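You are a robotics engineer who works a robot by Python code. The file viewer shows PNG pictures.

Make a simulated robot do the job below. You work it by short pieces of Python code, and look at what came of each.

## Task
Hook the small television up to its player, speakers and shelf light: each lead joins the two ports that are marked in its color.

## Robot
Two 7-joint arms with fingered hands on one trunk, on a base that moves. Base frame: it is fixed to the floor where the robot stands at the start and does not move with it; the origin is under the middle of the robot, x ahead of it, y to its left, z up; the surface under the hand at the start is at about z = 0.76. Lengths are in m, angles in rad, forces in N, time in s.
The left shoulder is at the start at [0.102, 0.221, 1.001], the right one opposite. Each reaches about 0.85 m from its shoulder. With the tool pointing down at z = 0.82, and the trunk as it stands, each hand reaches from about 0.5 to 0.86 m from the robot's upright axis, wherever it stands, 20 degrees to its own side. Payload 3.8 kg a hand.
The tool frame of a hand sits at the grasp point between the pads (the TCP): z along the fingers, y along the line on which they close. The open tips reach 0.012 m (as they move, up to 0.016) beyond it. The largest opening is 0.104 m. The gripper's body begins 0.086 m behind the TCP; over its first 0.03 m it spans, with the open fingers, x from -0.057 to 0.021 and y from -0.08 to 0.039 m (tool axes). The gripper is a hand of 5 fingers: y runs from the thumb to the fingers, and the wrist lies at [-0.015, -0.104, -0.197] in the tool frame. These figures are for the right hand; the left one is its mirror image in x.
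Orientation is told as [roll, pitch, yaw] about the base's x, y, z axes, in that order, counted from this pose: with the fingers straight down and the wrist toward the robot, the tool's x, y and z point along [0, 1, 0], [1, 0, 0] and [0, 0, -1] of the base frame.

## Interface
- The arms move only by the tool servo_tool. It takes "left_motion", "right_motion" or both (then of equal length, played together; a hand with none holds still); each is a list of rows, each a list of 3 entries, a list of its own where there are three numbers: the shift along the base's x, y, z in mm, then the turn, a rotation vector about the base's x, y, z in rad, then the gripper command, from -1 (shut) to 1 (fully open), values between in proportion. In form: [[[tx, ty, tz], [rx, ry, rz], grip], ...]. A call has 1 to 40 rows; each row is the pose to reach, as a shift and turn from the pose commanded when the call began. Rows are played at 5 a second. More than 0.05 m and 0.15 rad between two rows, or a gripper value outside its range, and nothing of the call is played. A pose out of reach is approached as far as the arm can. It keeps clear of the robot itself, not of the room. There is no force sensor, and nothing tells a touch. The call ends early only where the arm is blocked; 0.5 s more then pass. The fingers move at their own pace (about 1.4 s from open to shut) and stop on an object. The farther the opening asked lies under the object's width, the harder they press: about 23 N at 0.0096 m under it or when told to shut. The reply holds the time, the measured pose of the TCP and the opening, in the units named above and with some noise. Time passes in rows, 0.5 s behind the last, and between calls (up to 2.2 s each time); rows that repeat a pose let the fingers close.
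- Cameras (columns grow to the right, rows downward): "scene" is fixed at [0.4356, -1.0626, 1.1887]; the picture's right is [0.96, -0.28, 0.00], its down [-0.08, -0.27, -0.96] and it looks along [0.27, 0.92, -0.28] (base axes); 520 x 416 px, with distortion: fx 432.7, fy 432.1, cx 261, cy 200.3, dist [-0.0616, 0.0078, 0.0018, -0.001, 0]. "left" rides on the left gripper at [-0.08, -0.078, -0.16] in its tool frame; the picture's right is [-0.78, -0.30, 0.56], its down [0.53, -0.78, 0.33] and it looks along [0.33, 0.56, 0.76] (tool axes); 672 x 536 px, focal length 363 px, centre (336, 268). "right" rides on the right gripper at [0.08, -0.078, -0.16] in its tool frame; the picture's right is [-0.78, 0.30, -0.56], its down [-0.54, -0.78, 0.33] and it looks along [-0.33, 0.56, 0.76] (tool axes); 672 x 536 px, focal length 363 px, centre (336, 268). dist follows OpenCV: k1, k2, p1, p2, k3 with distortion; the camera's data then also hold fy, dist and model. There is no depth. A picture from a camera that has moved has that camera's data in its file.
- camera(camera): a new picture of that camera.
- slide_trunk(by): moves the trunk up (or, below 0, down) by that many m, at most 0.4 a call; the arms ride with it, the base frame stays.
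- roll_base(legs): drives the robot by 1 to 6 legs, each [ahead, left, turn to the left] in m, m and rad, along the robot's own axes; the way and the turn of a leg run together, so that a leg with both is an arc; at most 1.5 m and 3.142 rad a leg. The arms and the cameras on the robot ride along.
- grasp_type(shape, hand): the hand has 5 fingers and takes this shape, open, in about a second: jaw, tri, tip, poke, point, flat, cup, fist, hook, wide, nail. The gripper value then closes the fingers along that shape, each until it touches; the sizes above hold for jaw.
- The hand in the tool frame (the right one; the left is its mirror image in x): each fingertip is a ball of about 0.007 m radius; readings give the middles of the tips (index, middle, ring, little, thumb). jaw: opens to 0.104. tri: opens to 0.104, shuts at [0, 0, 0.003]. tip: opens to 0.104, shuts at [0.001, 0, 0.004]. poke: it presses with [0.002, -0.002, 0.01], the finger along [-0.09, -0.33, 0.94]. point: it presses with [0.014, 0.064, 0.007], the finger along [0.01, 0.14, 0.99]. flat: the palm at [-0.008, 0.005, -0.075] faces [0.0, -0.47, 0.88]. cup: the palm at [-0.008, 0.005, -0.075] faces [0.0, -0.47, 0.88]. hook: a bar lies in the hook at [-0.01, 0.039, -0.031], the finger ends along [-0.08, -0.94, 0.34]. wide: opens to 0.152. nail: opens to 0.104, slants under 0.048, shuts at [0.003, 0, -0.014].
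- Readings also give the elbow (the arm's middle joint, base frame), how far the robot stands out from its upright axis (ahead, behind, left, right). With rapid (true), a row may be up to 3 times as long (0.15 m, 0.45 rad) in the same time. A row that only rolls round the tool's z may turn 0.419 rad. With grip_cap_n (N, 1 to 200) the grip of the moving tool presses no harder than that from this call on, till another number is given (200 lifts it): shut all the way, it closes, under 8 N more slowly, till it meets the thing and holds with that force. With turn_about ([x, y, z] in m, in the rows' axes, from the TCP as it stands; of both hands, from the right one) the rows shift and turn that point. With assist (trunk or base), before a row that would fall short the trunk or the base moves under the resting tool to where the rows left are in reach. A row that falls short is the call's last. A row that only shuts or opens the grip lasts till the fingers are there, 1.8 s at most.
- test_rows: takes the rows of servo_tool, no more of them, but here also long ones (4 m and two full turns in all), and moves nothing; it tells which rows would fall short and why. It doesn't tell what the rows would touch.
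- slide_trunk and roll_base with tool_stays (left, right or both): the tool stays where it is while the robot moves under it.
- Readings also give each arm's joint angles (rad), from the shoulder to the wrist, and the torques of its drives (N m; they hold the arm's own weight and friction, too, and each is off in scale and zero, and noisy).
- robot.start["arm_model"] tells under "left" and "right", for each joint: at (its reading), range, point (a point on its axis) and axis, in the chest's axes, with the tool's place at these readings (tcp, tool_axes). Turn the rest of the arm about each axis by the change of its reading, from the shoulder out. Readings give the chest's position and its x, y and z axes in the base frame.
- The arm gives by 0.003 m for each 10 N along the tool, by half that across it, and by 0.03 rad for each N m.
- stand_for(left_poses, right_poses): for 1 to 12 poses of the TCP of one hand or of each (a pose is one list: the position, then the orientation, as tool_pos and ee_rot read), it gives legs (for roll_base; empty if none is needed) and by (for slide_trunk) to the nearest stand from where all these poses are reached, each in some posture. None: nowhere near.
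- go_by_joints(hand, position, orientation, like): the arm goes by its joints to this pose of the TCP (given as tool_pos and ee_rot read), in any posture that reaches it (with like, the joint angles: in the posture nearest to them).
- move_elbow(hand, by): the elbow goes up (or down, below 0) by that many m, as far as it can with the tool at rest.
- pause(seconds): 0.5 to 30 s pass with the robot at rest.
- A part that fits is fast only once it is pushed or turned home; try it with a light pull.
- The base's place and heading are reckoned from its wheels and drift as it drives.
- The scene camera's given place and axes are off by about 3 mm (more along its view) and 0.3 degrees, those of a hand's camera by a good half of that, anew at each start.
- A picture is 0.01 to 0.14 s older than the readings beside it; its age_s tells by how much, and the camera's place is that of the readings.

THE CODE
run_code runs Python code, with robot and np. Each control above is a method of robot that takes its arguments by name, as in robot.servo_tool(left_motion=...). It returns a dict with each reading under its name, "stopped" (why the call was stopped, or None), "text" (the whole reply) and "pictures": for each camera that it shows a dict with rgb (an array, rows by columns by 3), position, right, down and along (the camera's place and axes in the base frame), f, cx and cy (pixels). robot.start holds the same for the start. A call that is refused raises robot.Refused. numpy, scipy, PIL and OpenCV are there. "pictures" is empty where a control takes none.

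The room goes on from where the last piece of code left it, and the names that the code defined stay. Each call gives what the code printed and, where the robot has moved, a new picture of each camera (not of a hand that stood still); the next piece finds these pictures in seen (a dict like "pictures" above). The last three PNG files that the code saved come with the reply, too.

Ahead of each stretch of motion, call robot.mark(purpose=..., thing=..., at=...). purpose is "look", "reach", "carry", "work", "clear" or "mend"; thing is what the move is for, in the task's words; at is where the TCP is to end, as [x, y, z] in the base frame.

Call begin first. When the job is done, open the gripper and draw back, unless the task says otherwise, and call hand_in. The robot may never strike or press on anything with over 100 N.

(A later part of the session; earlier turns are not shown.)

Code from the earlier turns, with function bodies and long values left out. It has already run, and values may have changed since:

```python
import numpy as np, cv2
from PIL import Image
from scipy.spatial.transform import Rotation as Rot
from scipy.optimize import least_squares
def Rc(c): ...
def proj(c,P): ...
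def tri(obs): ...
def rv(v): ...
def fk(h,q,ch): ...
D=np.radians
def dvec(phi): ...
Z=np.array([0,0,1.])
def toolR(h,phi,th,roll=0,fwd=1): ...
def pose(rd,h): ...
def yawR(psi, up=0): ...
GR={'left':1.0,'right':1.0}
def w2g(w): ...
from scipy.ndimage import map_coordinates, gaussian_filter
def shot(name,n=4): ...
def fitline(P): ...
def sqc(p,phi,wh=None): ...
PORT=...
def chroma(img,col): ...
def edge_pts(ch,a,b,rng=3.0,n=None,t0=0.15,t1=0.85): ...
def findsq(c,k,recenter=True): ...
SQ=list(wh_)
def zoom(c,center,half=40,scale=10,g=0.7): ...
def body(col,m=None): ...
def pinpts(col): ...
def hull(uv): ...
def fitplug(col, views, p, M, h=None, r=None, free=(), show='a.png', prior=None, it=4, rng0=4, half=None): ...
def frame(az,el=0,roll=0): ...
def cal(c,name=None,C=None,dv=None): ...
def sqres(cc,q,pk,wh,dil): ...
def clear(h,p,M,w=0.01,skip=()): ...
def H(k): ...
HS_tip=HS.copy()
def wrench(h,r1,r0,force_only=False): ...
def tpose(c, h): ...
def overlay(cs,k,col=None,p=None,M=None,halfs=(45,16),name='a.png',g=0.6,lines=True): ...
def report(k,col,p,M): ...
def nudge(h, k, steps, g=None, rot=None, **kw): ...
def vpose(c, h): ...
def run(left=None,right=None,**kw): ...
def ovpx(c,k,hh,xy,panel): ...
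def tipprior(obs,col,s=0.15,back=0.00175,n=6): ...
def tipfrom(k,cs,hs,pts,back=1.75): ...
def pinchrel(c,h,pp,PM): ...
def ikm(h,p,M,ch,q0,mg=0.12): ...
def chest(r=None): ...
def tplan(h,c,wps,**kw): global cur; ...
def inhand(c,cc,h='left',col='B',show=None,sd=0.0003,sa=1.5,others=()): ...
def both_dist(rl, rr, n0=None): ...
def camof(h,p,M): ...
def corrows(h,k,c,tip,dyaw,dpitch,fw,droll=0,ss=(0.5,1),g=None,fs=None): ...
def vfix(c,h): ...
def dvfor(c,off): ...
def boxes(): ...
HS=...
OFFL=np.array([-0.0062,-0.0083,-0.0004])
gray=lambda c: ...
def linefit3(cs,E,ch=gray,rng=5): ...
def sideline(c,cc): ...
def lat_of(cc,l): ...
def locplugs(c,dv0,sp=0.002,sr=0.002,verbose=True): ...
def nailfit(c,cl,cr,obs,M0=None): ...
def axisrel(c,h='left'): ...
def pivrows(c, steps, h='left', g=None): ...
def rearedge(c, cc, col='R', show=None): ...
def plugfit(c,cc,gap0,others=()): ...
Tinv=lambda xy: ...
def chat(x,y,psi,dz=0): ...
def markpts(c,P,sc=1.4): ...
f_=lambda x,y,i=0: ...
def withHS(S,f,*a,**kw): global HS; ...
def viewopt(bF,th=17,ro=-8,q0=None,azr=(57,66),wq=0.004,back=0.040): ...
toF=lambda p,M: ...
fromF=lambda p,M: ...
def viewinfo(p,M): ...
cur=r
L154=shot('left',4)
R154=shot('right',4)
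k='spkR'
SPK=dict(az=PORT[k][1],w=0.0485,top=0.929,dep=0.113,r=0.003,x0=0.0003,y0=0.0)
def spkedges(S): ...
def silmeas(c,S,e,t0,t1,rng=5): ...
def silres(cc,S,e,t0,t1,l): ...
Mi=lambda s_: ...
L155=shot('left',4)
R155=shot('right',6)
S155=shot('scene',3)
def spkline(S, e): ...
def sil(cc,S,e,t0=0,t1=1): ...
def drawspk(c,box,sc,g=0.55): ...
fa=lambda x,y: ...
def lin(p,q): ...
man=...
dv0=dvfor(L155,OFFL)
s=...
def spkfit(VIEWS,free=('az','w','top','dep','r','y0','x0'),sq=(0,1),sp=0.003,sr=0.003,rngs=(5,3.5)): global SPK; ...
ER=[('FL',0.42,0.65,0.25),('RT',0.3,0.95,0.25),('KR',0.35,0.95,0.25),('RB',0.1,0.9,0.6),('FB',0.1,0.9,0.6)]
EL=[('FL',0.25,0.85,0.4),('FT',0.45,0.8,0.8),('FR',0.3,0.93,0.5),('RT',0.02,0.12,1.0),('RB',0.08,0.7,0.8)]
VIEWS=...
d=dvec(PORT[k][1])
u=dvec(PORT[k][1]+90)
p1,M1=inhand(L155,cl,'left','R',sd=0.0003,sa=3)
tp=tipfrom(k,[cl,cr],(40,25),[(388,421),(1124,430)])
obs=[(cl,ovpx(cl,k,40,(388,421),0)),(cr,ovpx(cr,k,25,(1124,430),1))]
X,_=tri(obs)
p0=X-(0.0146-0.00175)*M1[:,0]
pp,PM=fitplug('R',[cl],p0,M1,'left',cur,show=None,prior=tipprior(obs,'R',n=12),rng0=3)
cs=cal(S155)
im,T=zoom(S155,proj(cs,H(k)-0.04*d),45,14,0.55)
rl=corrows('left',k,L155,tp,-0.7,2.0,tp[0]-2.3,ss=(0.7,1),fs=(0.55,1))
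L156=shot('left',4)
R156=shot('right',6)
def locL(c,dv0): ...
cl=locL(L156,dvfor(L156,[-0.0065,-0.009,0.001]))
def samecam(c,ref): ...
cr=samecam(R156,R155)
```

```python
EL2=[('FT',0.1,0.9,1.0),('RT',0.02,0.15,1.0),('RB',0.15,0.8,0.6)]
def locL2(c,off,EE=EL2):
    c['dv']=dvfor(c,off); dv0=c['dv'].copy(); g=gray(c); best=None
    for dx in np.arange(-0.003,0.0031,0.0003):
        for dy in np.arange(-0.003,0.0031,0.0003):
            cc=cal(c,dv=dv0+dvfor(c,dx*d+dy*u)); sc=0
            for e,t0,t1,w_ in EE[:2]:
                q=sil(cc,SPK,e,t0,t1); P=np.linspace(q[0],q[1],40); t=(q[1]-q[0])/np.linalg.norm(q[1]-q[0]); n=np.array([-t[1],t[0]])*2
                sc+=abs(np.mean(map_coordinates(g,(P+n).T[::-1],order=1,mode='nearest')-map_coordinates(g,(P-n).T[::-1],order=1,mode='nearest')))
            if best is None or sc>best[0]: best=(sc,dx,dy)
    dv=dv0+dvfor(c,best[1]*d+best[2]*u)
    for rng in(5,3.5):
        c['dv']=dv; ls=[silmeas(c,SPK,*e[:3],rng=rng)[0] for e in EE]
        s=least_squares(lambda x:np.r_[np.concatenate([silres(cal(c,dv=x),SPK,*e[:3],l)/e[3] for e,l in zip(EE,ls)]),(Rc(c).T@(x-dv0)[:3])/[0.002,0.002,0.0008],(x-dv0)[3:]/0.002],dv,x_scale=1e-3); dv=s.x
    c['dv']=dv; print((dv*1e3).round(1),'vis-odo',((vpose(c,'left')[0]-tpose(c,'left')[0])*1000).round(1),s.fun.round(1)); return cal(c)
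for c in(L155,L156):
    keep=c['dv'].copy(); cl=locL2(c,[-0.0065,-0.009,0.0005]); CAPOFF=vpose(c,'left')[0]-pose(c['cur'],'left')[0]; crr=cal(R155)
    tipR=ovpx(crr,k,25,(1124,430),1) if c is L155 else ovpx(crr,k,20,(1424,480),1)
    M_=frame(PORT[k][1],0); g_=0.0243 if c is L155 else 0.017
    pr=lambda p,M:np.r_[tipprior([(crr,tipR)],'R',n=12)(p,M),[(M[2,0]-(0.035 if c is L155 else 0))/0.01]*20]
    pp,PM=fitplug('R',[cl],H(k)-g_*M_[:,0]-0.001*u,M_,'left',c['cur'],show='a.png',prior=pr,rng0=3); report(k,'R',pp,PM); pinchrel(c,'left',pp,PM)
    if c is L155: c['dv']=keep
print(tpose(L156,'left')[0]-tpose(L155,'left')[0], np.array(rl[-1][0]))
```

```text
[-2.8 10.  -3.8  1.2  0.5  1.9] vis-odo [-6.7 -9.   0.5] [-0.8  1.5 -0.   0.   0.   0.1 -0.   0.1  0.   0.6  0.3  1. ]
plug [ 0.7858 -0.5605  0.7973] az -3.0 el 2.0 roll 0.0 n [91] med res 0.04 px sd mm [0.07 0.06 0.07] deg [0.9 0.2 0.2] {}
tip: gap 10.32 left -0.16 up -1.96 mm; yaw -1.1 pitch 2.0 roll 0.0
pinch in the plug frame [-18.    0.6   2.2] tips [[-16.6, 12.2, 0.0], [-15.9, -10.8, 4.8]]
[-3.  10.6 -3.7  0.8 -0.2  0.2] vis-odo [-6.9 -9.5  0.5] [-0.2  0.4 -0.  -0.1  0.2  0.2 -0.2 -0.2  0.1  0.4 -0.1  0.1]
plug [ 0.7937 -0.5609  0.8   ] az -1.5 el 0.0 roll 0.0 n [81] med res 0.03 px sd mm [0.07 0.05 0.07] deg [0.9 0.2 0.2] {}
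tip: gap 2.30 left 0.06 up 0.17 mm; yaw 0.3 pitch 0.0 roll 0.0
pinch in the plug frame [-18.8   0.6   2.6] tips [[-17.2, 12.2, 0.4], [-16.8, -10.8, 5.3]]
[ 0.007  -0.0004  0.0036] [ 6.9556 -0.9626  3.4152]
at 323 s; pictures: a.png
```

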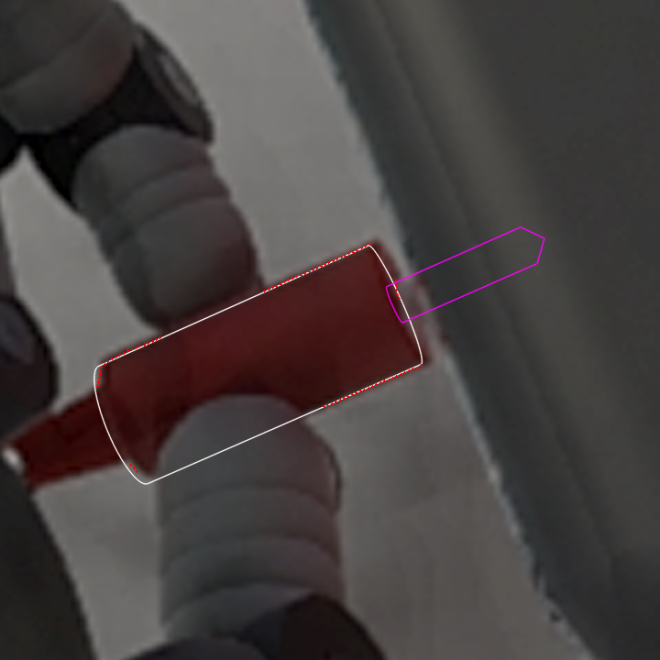

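```python
pv,Mv=vpose(L156,'left'); print({a:(round(float(b[0]),3),b[1]) for a,b in clear('left',pv+0.020*d,Mv,0.012).items() if b[0]<0.03})
c0,ph,hs=boxes()['spkR']; X=HS[:,:3]*[-1,1,1]; X=pv+0.02*d+X@Mv.T; Y=np.abs((X-c0)@rv(Z*D(ph)))-hs; print((np.linalg.norm(np.clip(Y,0,None),axis=1)-HS[:,3])[[4,5,21,22,23,24]].round(3))
pre=cur
r=nudge('left',k,[(2,0,-0.1),(4.5,0,-0.1),(7,0,-0.1)]); print(cur['left_width'],cur['left_fingertips'],wrench('left',cur,pre,True).round(1))
L157=shot('left',4); R157=shot('right',5); cr=samecam(R157,R155)
cl=locL2(L157,[-0.0068,-0.0093,0.0005]); print((vpose(L157,'left')[0]-pv)*1000)
rearedge(L156,cal(L156)); rearedge(L157,cl)
overlay([cl,cr],k,halfs=(70,80),name='b.png')
```

```text
{'spkR': (0.007, 1)}
[0.014 0.021 0.025 0.042 0.02  0.011]
t 323.4 stopped None
left [ 0.7896 -0.5527  0.7877] [-0.257  0.138  1.56 ] w 0.007 q [ 1.95  0.11 -1.74  0.86 -1.89  1.8  -0.5 ] tau [17.67  0.56  5.02 -1.01 -0.95  0.07  0.13]
["left joints allow a turn about the tool's z of: [2.443, -0.349]"]
 meas-cmd [ 0.8 -0.7  0.7 -0.4  0.3 -1.6]
0.007 [[-0.0036, 0.0098, -0.0135], [0.0077, -0.0032, -0.054], [0.0248, -0.0055, -0.0607], [0.0369, -0.0067, -0.0675], [-0.0035, -0.0134, -0.0154]] [-2.1  0.1  1.1]
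[-3.4 11.2 -3.8 -0.1  0.5  0.8] vis-odo [-7.5 -9.7  0.5] [-0.2  0.4  0.2 -0.1  0.1 -0.2 -0.3 -0.2  0.  -0.   0.2  0.4]
[ 5.8281 -0.7801 -0.8538]
[(-5.2, np.float64(44.3), -0.59), (-4.6, np.float64(44.3), -0.84), (4.6, np.float64(44.2), -1.27), (5.2, np.float64(44.1), -1.28), (5.8, np.float64(44.0), -0.87)]
[(-5.2, np.float64(38.9), -1.45), (-4.6, np.float64(38.9), -1.09), (4.6, np.float64(38.8), -1.26), (5.2, np.float64(38.7), -0.53), (5.8, np.float64(28.8), -0.21)]
at 323 s; pictures: scene, left, b.png
```

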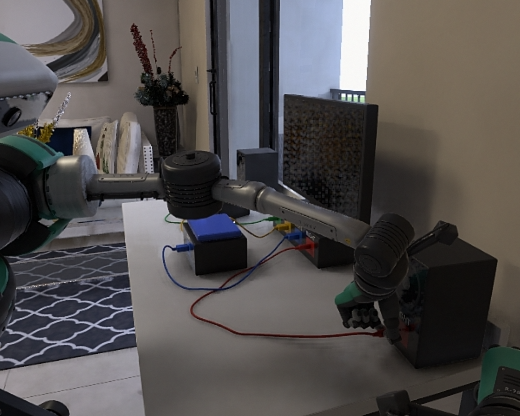

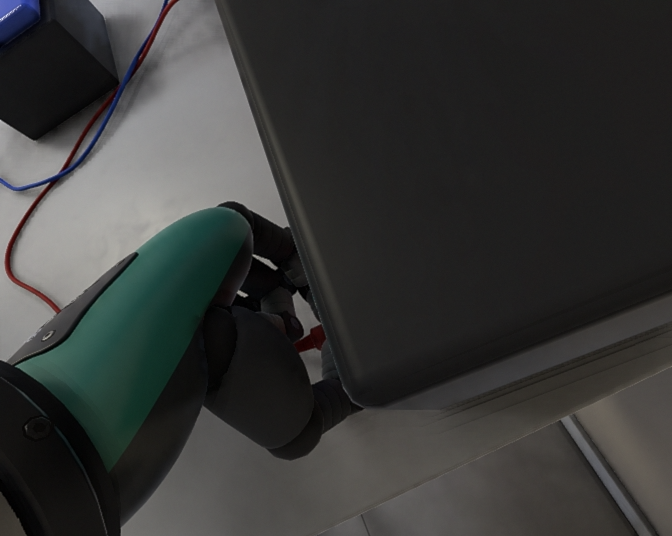

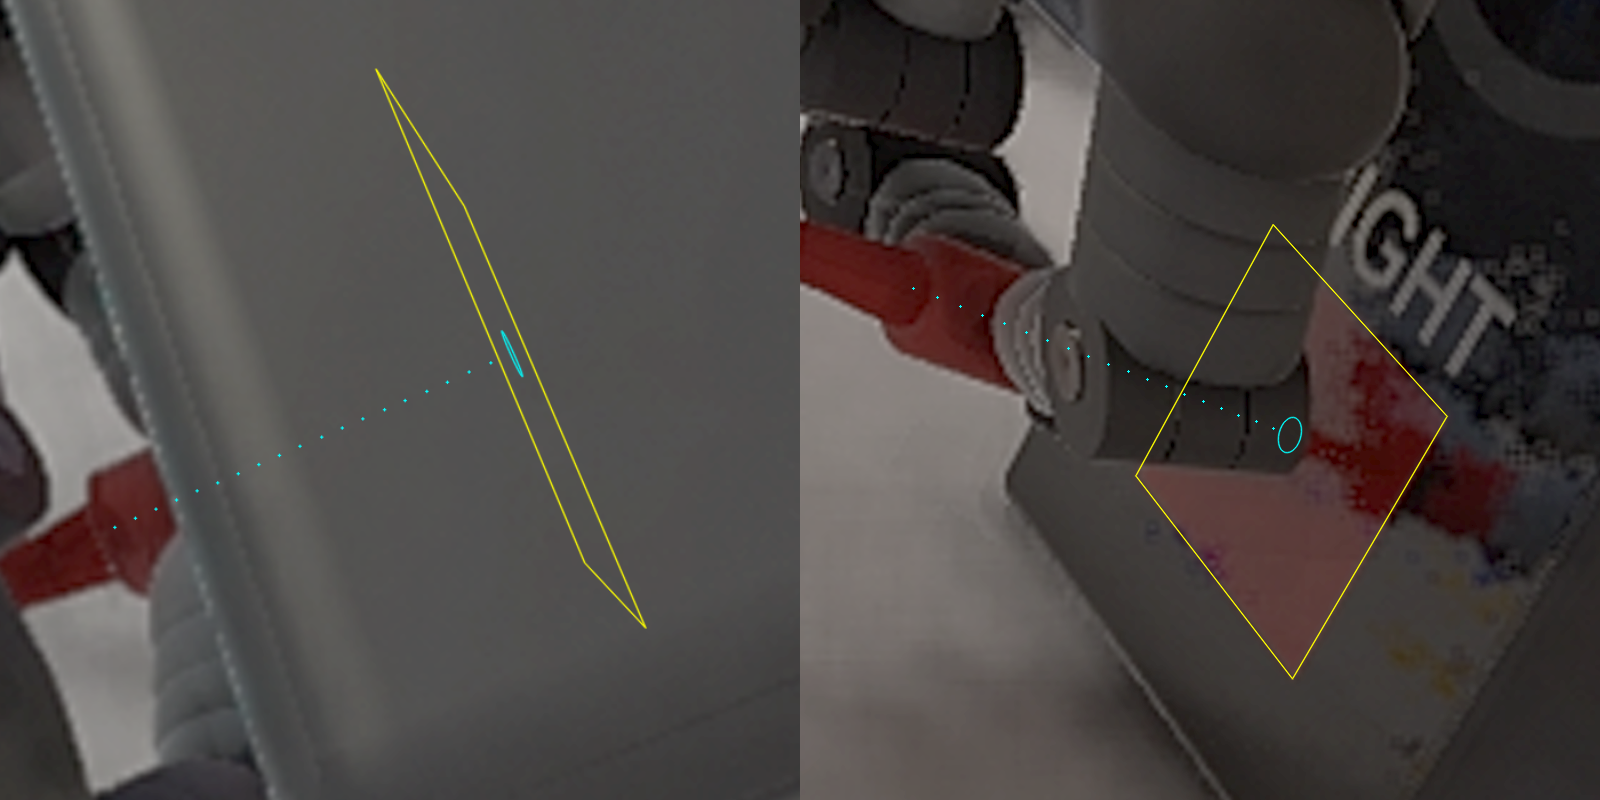

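```python
r=nudge('left',k,[(1.5,0.1,0),(4.5,0.2,0.1),(7.5,0.3,0.2),(10.5,0.3,0.2),(13,0.3,0.2),(14.5,0.3,0.2)],grip_cap_n=12); print(cur['left_width'],cur['left_fingertips'],wrench('left',cur,pre,True).round(1))
L158=shot('left',3); R158=shot('right',5); cr=samecam(R158,R155)
overlay([cr,cr],k,halfs=(80,130),name='b.png'); Image.fromarray(drawspk(R158,[0,0,400,300],4)).save('a.png')
```

```text
t 325.0 stopped None
left [ 0.801  -0.5523  0.7874] [-0.258  0.138  1.562] w 0.0063 q [ 1.95  0.06 -1.75  0.74 -1.89  1.77 -0.56] tau [19.11  1.02  4.   -2.76 -1.81 -0.95  0.12]
["left joints allow a turn about the tool's z of: [2.443, -0.175]"]
 meas-cmd [-2.3 -0.1  0.2 -0.4 -0.7  0.6]
0.0063 [[-0.0031, 0.0087, -0.0141], [0.0071, -0.0024, -0.0579], [0.0244, -0.0044, -0.0653], [0.0366, -0.0059, -0.07], [-0.0015, -0.0122, -0.016]] [-8.5  0.8  2.2]
at 325 s; pictures: scene, left, b.png, a.png
```

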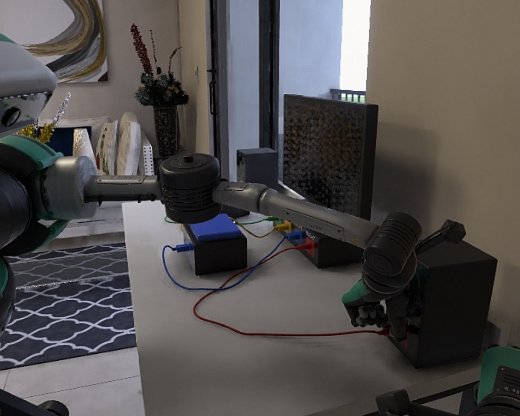

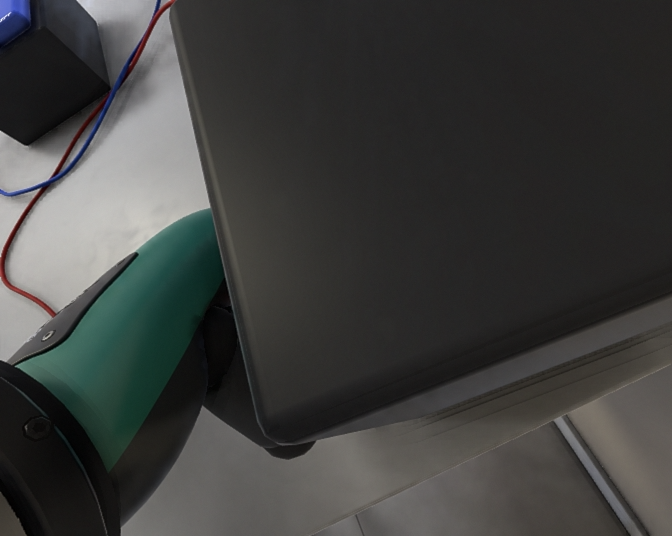

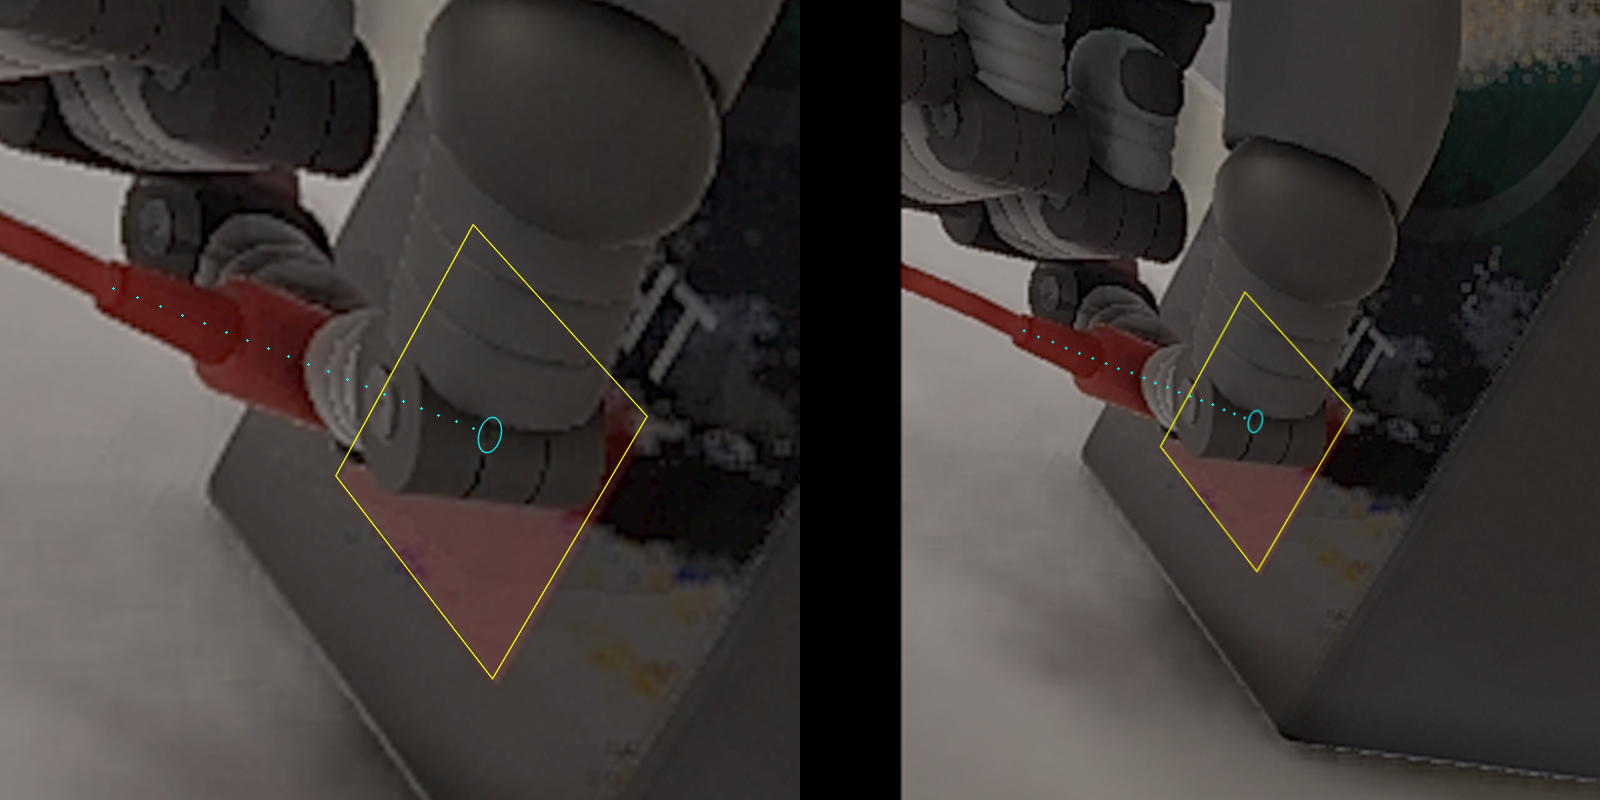

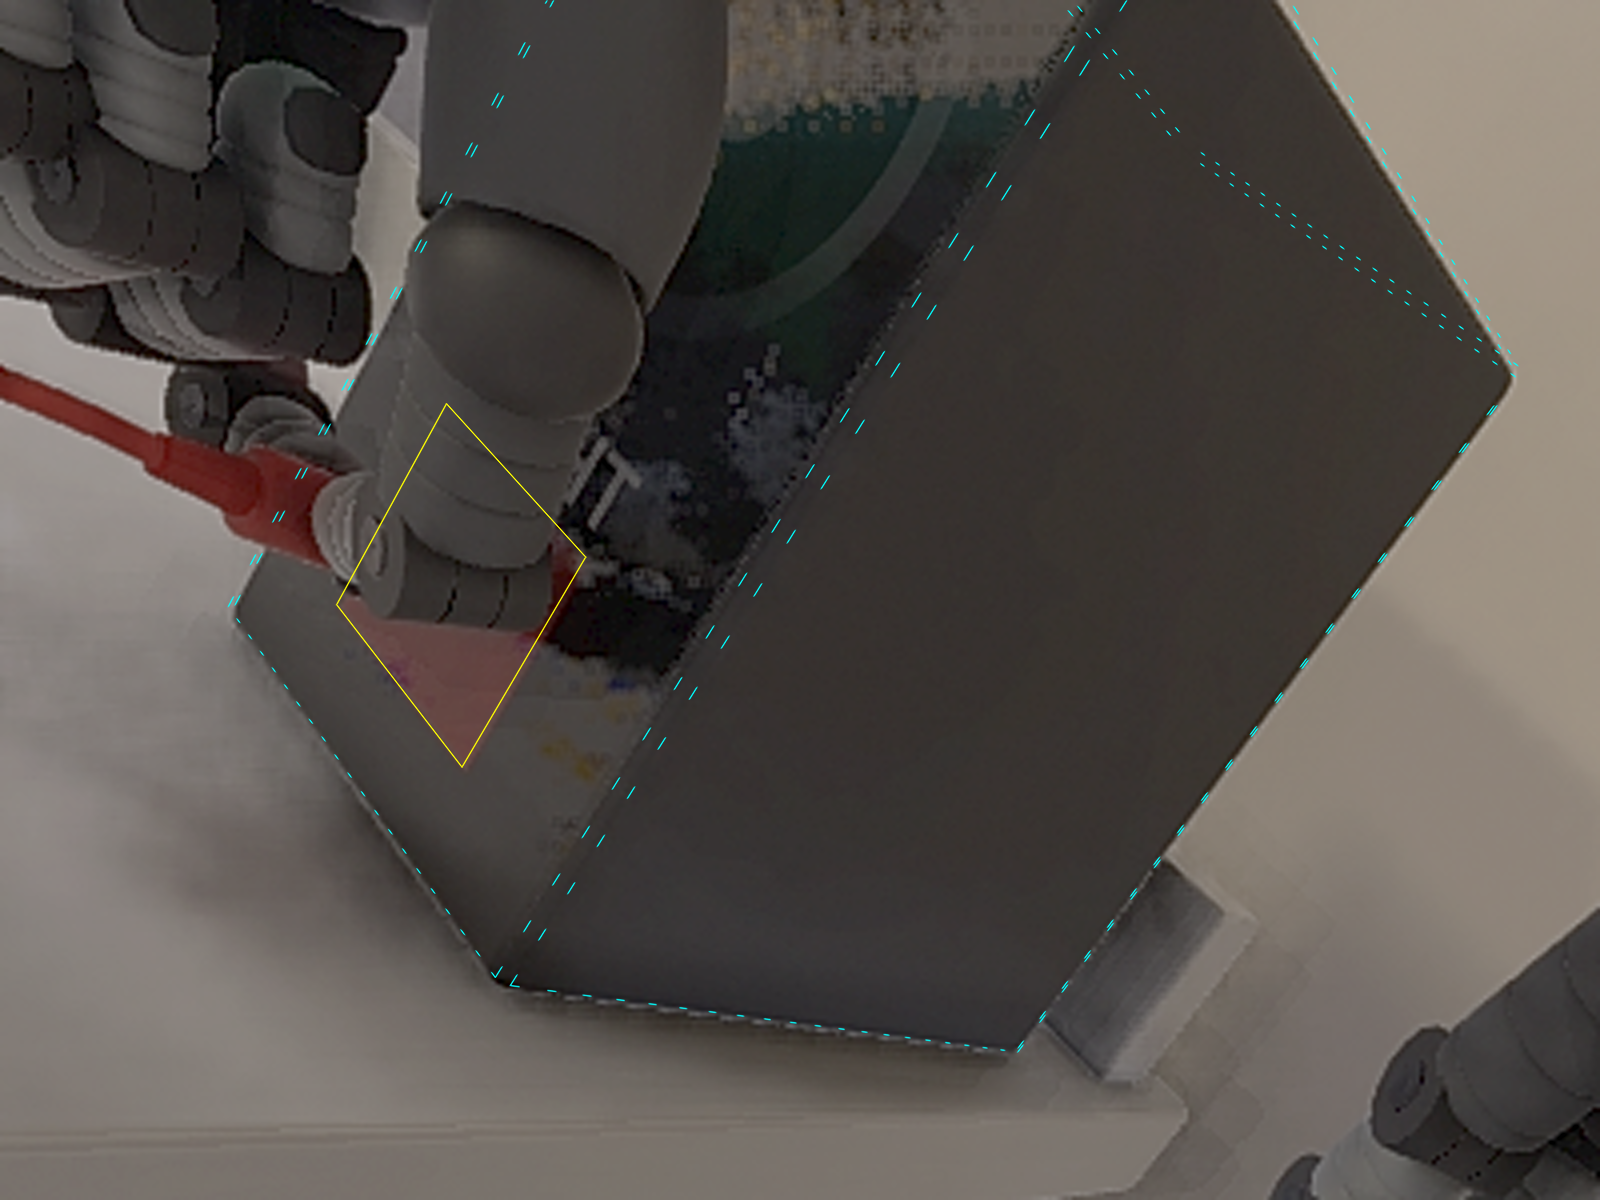

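```python
def spkshift(c,cc):
    EE=[('KR',0.35,0.95),('FL',0.02,0.1)]; out=[]
    for e in EE[:1]:
        l=fitline(edge_pts(gray(c),*sil(cc,SPK,*e),rng=6,t0=0,t1=1)[0])[0]; f=lambda x:np.mean(proj(cc,spkline(SPK,e[0])+x*d)@l[:2]+l[2]); out.append(-f(0)/(f(0.001)-f(0)))
    Q=sqc(*PORT[k]); ch_=chroma(c['rgb'],'R'); E=np.array([Q[1]*0.35+Q[2]*0.65,Q[1]*0.08+Q[2]*0.92]); P=edge_pts(ch_,*proj(cc,E),rng=5,t0=0,t1=1)[0]; l=fitline(P)[0]; f=lambda x:np.mean(proj(cc,E+x*d)@l[:2]+l[2]); out.append(-f(0)/(f(0.001)-f(0)))
    return np.round(out,2)
def rearpos(c,cc):
    # where the body's rear corner lies along the axis, from the lower outline
    ch_=chroma(c['rgb'],'R'); v=H(k)-0.03*d-cc['position']; n=np.cross(d,v); n/=np.linalg.norm(n); n*=-np.sign(n[2]); ts=np.arange(0.024,0.046,0.0001); out=[]
    for s_ in(0.0045,0.005):
        uv=proj(cc,H(k)-np.outer(ts,d)+s_*n); pr=map_coordinates(ch_,uv.T[::-1],order=3); g=np.gradient(cv2.GaussianBlur(pr[None].astype(np.float32),(0,0),4)[0]); out.append(round(ts[g.argmin()]*1000,2))
    return out
for c in(R155,R157,R158): print(spkshift(c,cr),rearpos(c,cr))
r=nudge('left',k,[(1.2,0,0),(2.2,0,0)]); print(cur['left_width'],cur['left_fingertips'],wrench('left',cur,pre,True).round(1))
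R159=shot('right',5); cr=samecam(R159,R155); print(spkshift(R159,cr),rearpos(R159,cr))
Image.fromarray(np.hstack([zoom(c,proj(cr,H(k)-0.02*d),66,6,0.55)[0] for c in(R158,R159)])).save('b.png')
```

```text
[-0.08  0.09] [np.float64(31.7), np.float64(31.2)]
[-0.01  0.23] [np.float64(39.5), np.float64(39.2)]
[0.81 0.86] [np.float64(29.7), np.float64(29.4)]
t 325.6 stopped None
left [ 0.8031 -0.5525  0.7884] [-0.258  0.137  1.561] w 0.0061 q [ 1.95  0.05 -1.75  0.73 -1.89  1.77 -0.57] tau [19.88  1.88  3.96 -2.95 -2.43 -1.61  0.32]
["left joints allow a turn about the tool's z of: [2.443, -0.175]"]
 meas-cmd [-2.4 -0.3  1.2  0.6 -0.7 -0.4]
0.0061 [[-0.0031, 0.0087, -0.0141], [0.0071, -0.0024, -0.0579], [0.0244, -0.0044, -0.0653], [0.0366, -0.0059, -0.07], [-0.0015, -0.0122, -0.016]] [-12.5   1.4   2. ]
[0.76 0.93] [np.float64(28.6), np.float64(28.0)]
at 326 s; pictures: scene, b.png
```

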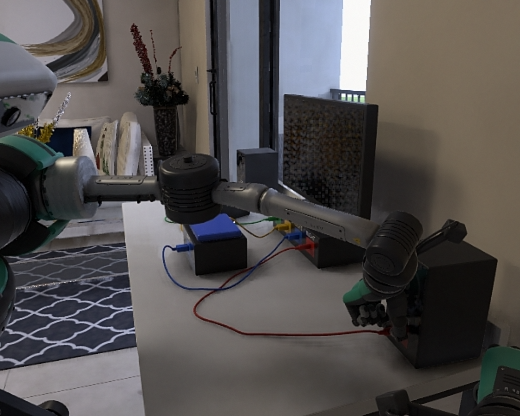

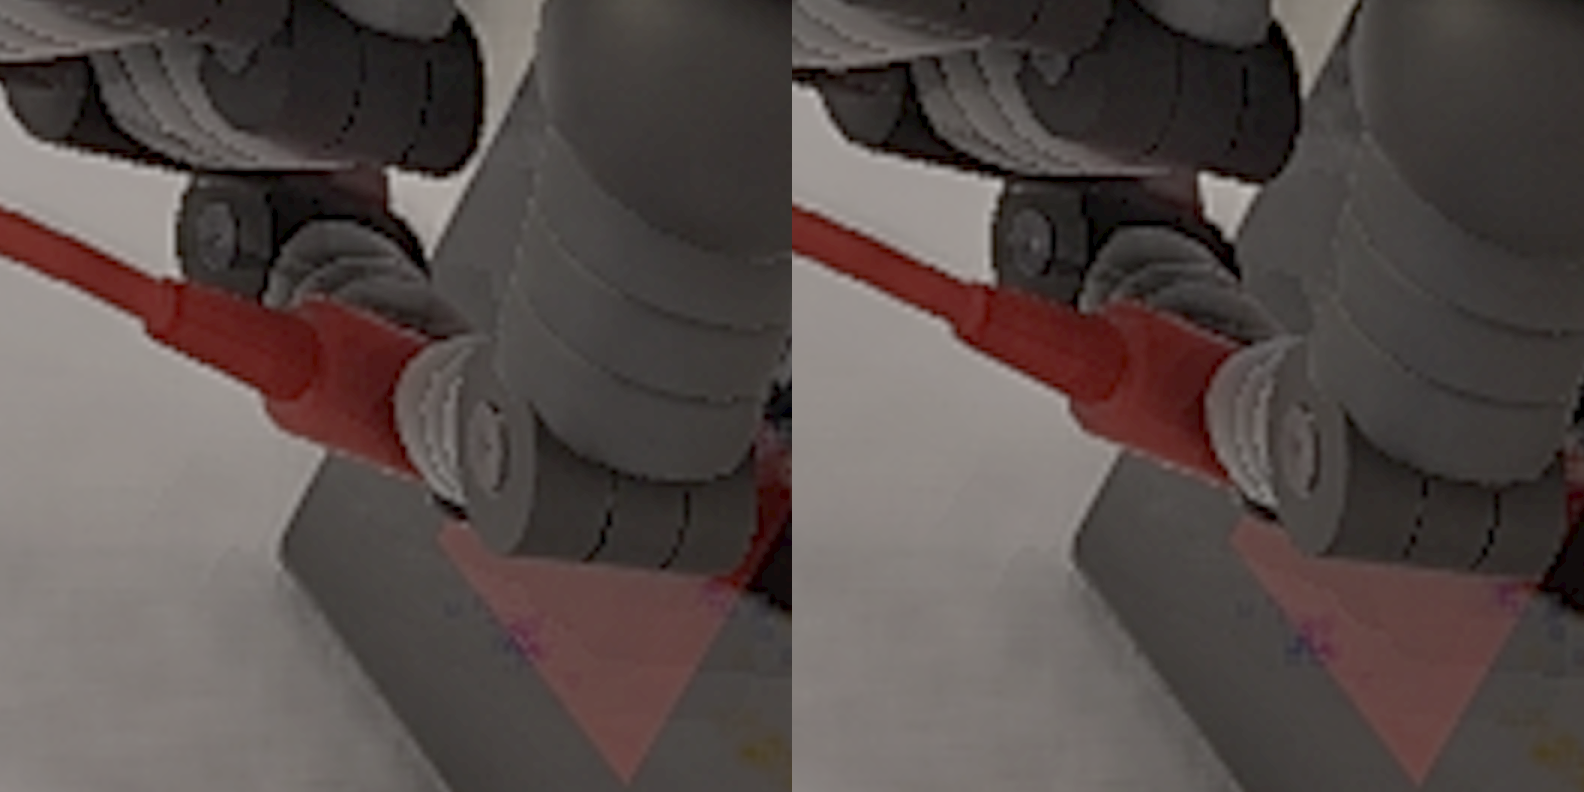

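```python
r=nudge('left',k,[(1.5,0,0)]); print(cur['left_width'],cur['left_fingertips'],wrench('left',cur,pre,True).round(1))
R160=shot('right',5); cr=samecam(R160,R155); print(spkshift(R160,cr),rearpos(R160,cr))
def patchshift(a,b,box):
    A=gray(a)[box[1]:box[3],box[0]:box[2]].astype(np.float32); Bq=gray(b).astype(np.float32); ys,xs=np.mgrid[box[1]:box[3],box[0]:box[2]]
    f=lambda x:(x[2]*map_coordinates(Bq,[ys+x[1],xs+x[0]],order=3)+x[3]-A).ravel()
    return least_squares(f,[0,0,1,0],diff_step=1e-2,x_scale=[1,1,0.1,5],loss='soft_l1',f_scale=3).x[:2].round(2)
print('px per mm',(proj(cr,H(k)-0.036*d)-proj(cr,H(k)-0.037*d)).round(2),(proj(cr,H(k))-proj(cr,H(k)-0.001*d)).round(2))
for a,b in((R158,R159),(R159,R160)): print('plug',patchshift(a,b,[30,114,62,138]),'corner',patchshift(a,b,[52,142,70,166]),'back',patchshift(a,b,[355,75,390,115]))
Image.fromarray(np.hstack([zoom(c,proj(cr,H(k)-0.02*d),66,6,0.55)[0] for c in(R159,R160)])).save('b.png')
```

```text
t 326.0 stopped None
left [ 0.8036 -0.5526  0.7885] [-0.259  0.137  1.558] w 0.0061 q [ 1.94  0.04 -1.75  0.72 -1.9   1.77 -0.58] tau [19.95  1.89  3.72 -3.27 -2.47 -1.59  0.3 ]
["left joints allow a turn about the tool's z of: [2.443, -0.175]"]
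 meas-cmd [-3.4 -0.3  1.3  0.6 -1.7 -3.3]
0.0061 [[-0.0031, 0.0087, -0.0141], [0.0071, -0.0024, -0.0579], [0.0244, -0.0044, -0.0653], [0.0366, -0.0059, -0.07], [-0.0014, -0.0128, -0.0167]] [-12.7   1.1   2.2]
[1.38 1.4 ] [np.float64(28.5), np.float64(28.3)]
px per mm [2.32 0.91] [1.67 0.65]
plug [2.83 0.83] corner [0.06 0.14] back [-0.19  0.19]
plug [0.44 1.12] corner [0.39 0.92] back [-0.15  1.07]
at 326 s; pictures: scene, b.png
```

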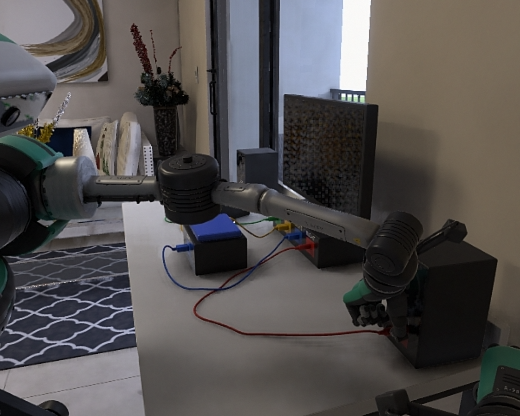

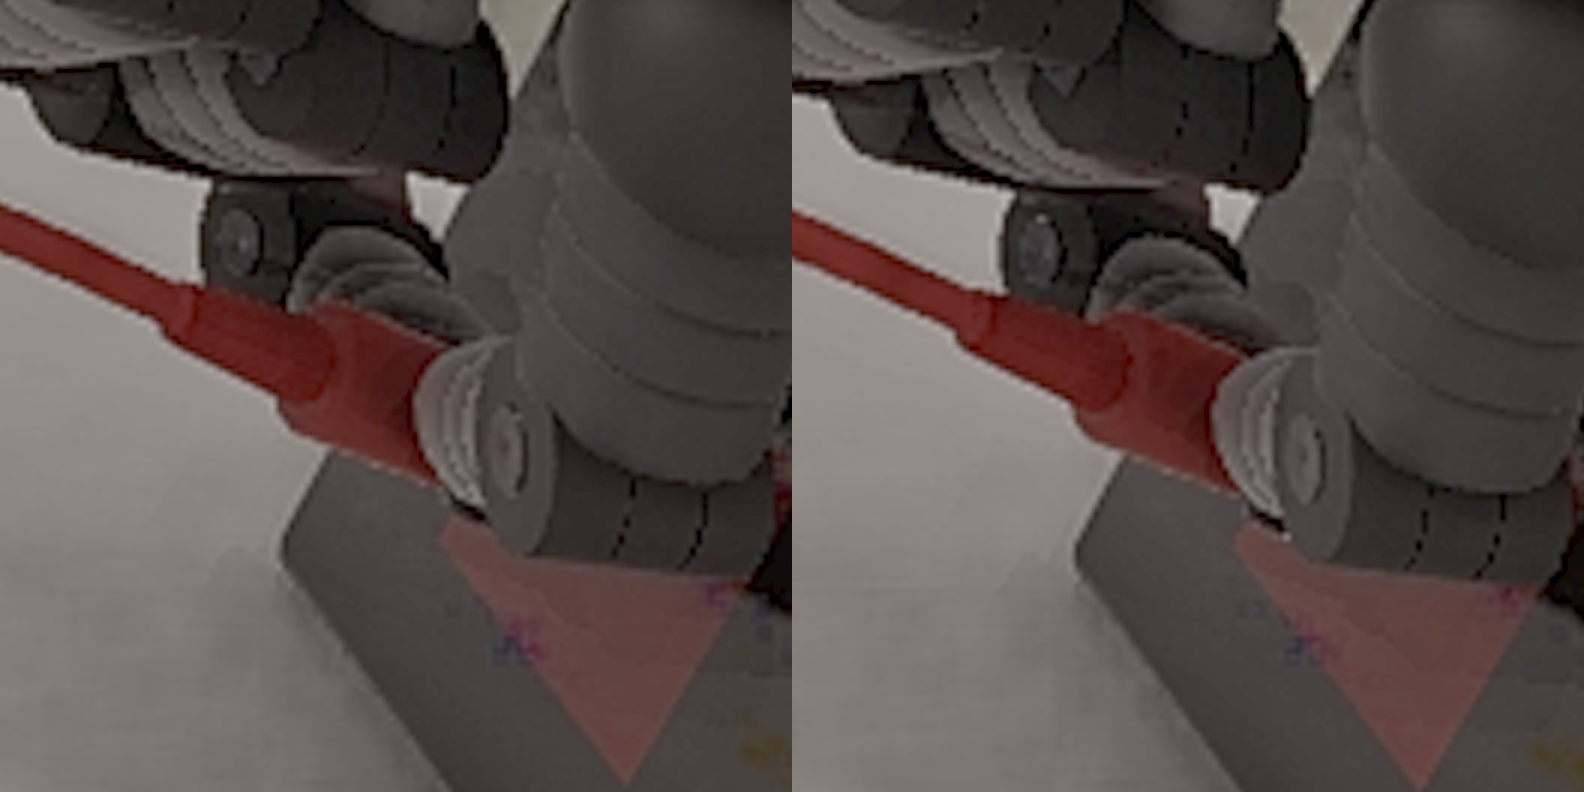

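```python
r=nudge('left',k,[(-3.3,0,-0.2),(-6,0,-0.4),(-7.5,0,-0.5)]); print(cur['left_width'],cur['left_fingertips'],wrench('left',cur,pre,True).round(1))
R161=shot('right',5); cr=samecam(R161,R155); print(spkshift(R161,cr),rearpos(R161,cr))
for a,b in((R160,R161),): print('plug',patchshift(a,b,[30,114,62,138]),'corner',patchshift(a,b,[52,142,70,166]),'back',patchshift(a,b,[355,75,390,115]))
Image.fromarray(np.hstack([zoom(c,proj(cr,H(k)-0.02*d),66,6,0.55)[0] for c in(R160,R161)])).save('b.png')
```

```text
t 327.1 stopped None
left [ 0.8015 -0.5527  0.7877] [-0.259  0.137  1.558] w 0.0058 q [ 1.95  0.07 -1.75  0.77 -1.89  1.78 -0.55] tau [16.94  0.79  4.61 -1.04 -0.61  0.56  0.07]
["left joints allow a turn about the tool's z of: [2.443, -0.175]"]
 meas-cmd [ 2.  -0.7  1.   0.6 -1.7 -3.3]
0.0058 [[-0.0052, 0.0086, -0.0137], [0.0071, -0.0024, -0.0579], [0.0261, -0.0051, -0.0651], [0.0366, -0.0059, -0.07], [-0.0045, -0.0133, -0.0151]] [ 0.  -1.2  1.8]
[-0.36 -0.02] [np.float64(29.2), np.float64(28.7)]
plug [-2.2  -2.47] corner [-1.29 -2.49] back [ 0.47 -2.98]
at 327 s; pictures: scene, left, b.png
```

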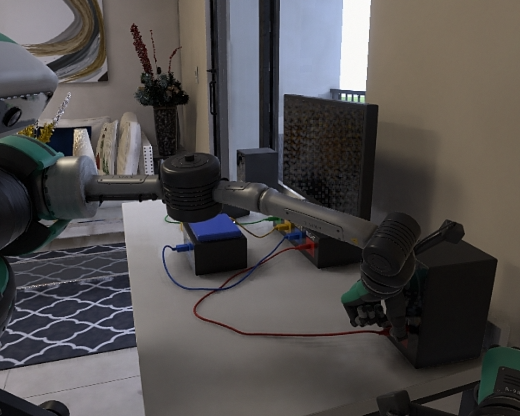

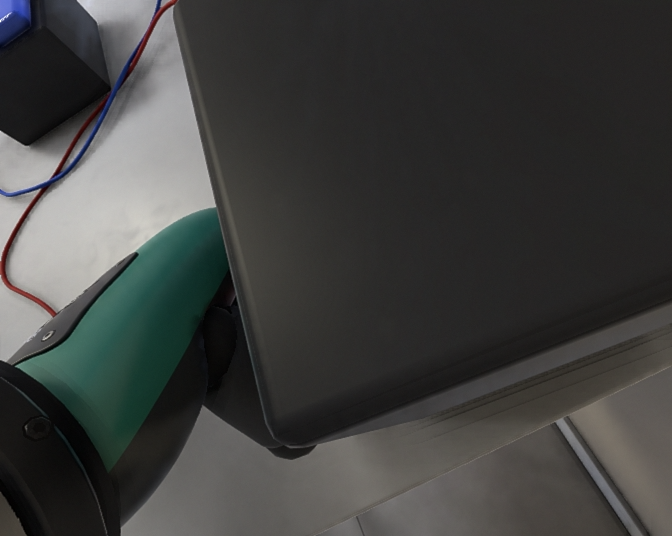

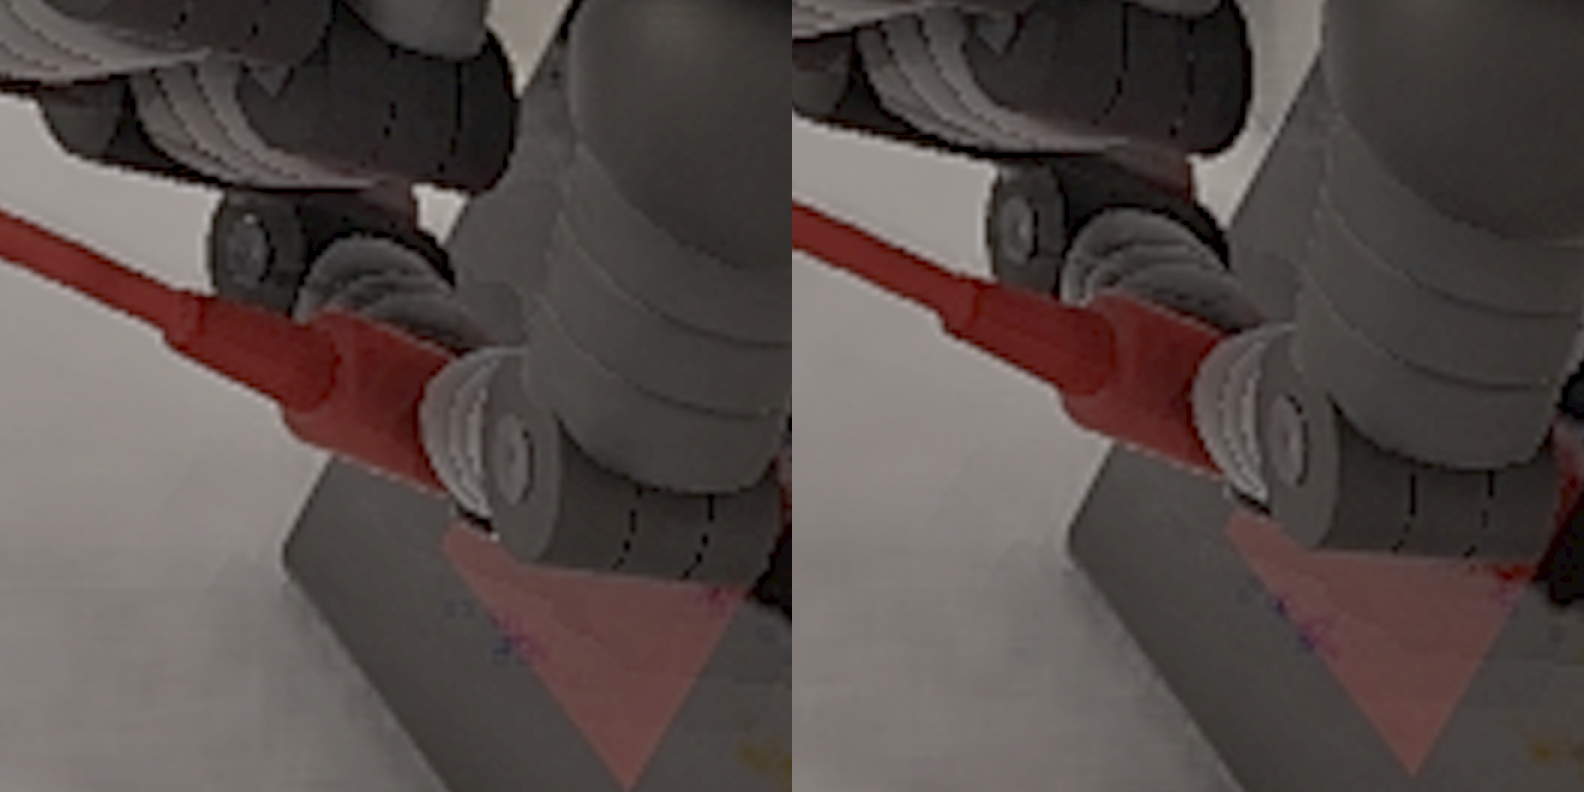

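```python
r=nudge('left',k,[(-1.2,0,0),(-2.2,0,0)]); print(cur['left_width'],cur['left_fingertips'],wrench('left',cur,pre,True).round(1))
R162=shot('right',5); cr=samecam(R162,R155); print(spkshift(R162,cr),rearpos(R162,cr))
for a,b in((R161,R162),(R160,R162),(R155,R162)): print('plug',patchshift(a,b,[30,114,62,138]),'corner',patchshift(a,b,[52,142,70,166]),'back',patchshift(a,b,[355,75,390,115]),'table',patchshift(a,b,[280,262,305,305]))
Image.fromarray(np.hstack([zoom(c,proj(cr,H(k)-0.02*d),66,6,0.55)[0] for c in(R161,R162)])).save('b.png')
```

```text
t 328.1 stopped None
left [ 0.7996 -0.5516  0.787 ] [-0.259  0.137  1.558] w 0.0062 q [ 1.95  0.08 -1.74  0.79 -1.89  1.78 -0.55] tau [16.44 -0.52  4.39 -0.76  0.07  1.31 -0.11]
["left joints allow a turn about the tool's z of: [2.443, -0.349]"]
 meas-cmd [ 2.3  0.4  0.3  0.6 -1.7 -3.3]
0.0062 [[-0.0033, 0.0083, -0.0144], [0.0071, -0.0024, -0.0579], [0.0261, -0.0051, -0.0651], [0.0366, -0.0059, -0.07], [-0.0045, -0.0133, -0.0151]] [ 4.6 -2.1  1.6]
[-0.65 -0.23] [np.float64(29.4), np.float64(29.0)]
plug [-0.83  0.07] corner [-0.11 -0.66] back [ 0.22 -0.71] table [ 0.14 -0.36]
plug [-0.95 -1.15] corner [-1.36 -3.28] back [ 0.7  -3.69] table [ 0.43 -1.77]
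plug [-5.46  0.33] corner [-0.2  -0.91] back [ 0.13 -1.  ] table [ 0.19 -0.64]
at 328 s; pictures: scene, b.png
```

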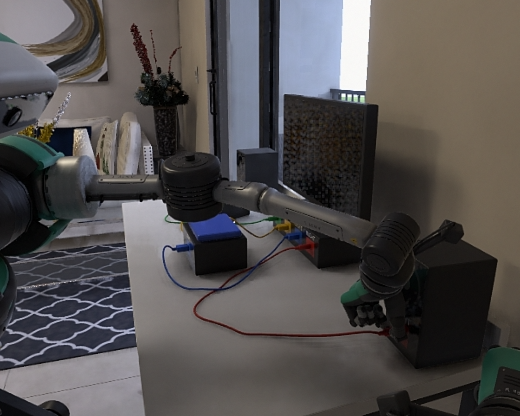

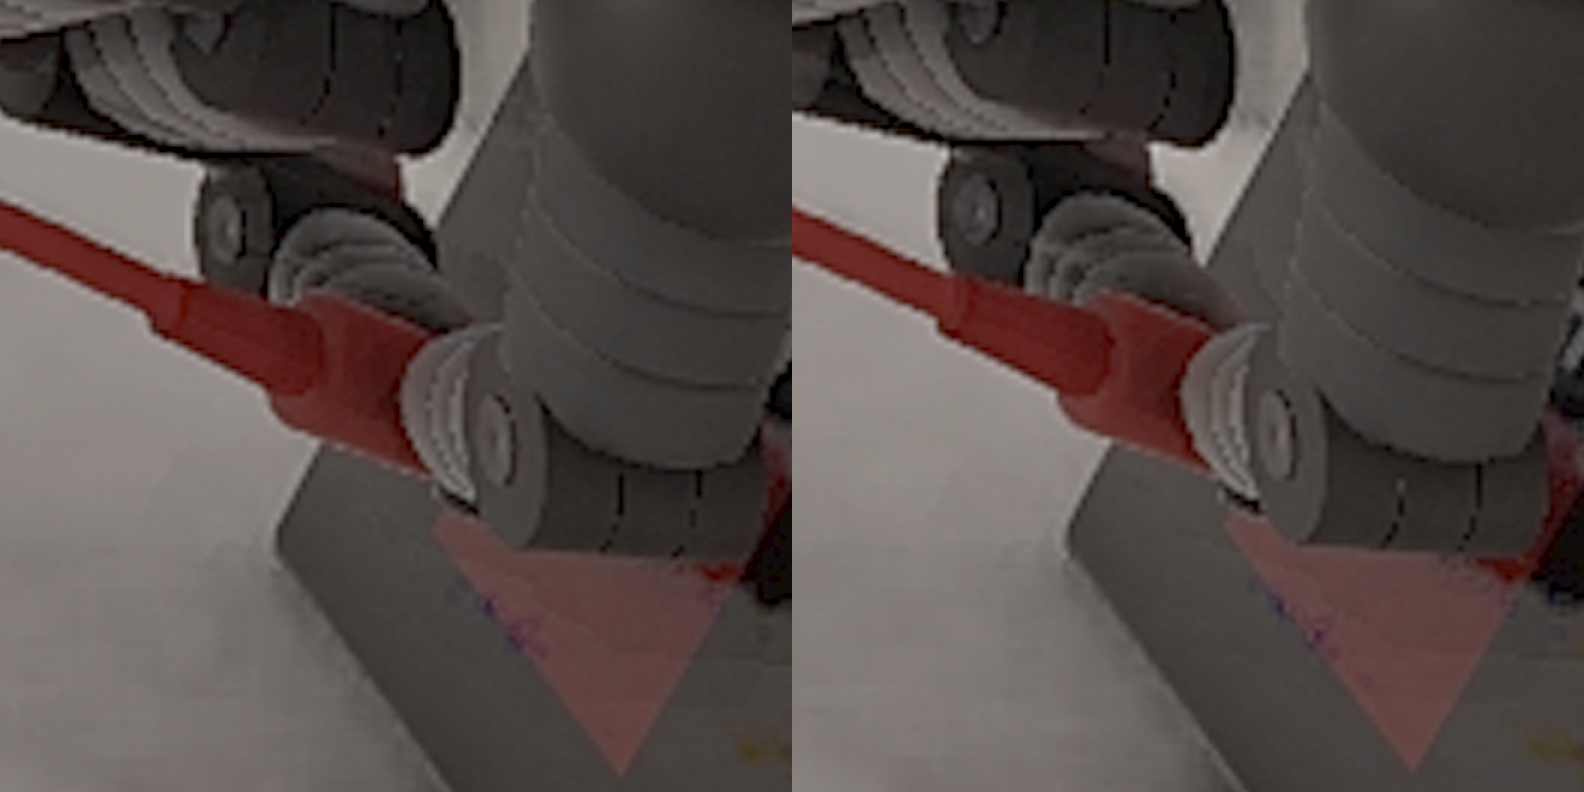

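```python
L162=shot('left',2); L162['dv']=dvfor(L162,[-0.007,-0.0095,0.0005]); R162b=shot('right',2); R162b['dv']=dvfor(R162b,[-0.008,-0.007,0])
pv,Mv=vpose(L162,'left'); fl=vfix(L162,'left'); fr=vfix(R162b,'right'); g0=w2g(0.023); keepG=GR['left']; GR['left']=g0
Mend=toolR('left',-25,22,-4); Mi=lambda s_:rv(Rot.from_matrix(Mend@Mv.T).as_rotvec()*s_)@Mv
rl=tplan('left',L162,[fl(pv+[-0.003,0.002,0.022],Mv,g0),fl(pv+[-0.035,0.008,0.055],Mi(0.15),w2g(0.04)),fl([0.64,-0.49,0.90],Mend,1.0)],vmax=0.035); GR['left']=keepG
rl=[[[float(a) for a in d*2.0],[0,0,0],g0]]*2+rl
rr=tplan('right',R162b,[fr([0.75,-0.715,0.885],yawR(40,38),1.0)],n=len(rl)-4); rr=[[[0,0,0],[0,0,0],-1]]*4+rr
print(len(rl),len(rr)); pvr,Mvr=vpose(R162b,'right')
print([round(float(min(v[0] for v in clear('left',pv+np.array(t)/1000,rv(w)@Mv,max(0.012,(g+1)*0.052)).values())),3) for t,w,g in rl])
print([round(float(withHS(HS_tip,clear,'right',pvr+np.array(t)/1000,rv(w)@Mvr,max(0.01,(g+1)*0.052))['spkR'][0]),3) for t,w,g in rr])
both_dist(rl,rr); print(robot.test_rows(left_motion=rl,right_motion=rr)['text'].split('\n')[0])
q,e=ikm('right',pose(cur,'right')[0]+np.array(rr[-1][0])/1000,yawR(40,38),chest(),np.array(cur['right_joint angles']),0.05); print('elbow',fk('right',q,chest())[2][3].round(3))
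print(proj(camof('right',np.array([0.75,-0.715,0.885]),yawR(40,38)),H(k)),[proj(camof('left',np.array([0.64,-0.49,0.90]),Mend),H(kk)).round().tolist() for kk in PORT])
```

```text
11 11
[0.009, 0.009, 0.012, 0.02, 0.042, 0.062, 0.082, 0.105, 0.129, 0.138, 0.141]
[0.096, 0.096, 0.096, 0.096, 0.095, 0.091, 0.084, 0.078, 0.072, 0.068, 0.067]
arm distance [0.1  0.1  0.11 0.12 0.13 0.14 0.14 0.15 0.16 0.17 0.18]
end q [ 2.29  0.67 -1.73  2.03 -1.82  1.92 -0.36] [ 1.45  0.67 -0.99  1.44  1.8  -0.6  -0.63]
every row is in reach
elbow [ 0.3   -0.938  0.915]
[184.3374 264.0362] [[199.0, 57.0], [226.0, 72.0], [257.0, 88.0], [292.0, 106.0], [57.0, 85.0], [101.0, 10.0], [589.0, 276.0], [83.0, 222.0]]
at 328 s; pictures: scene
```

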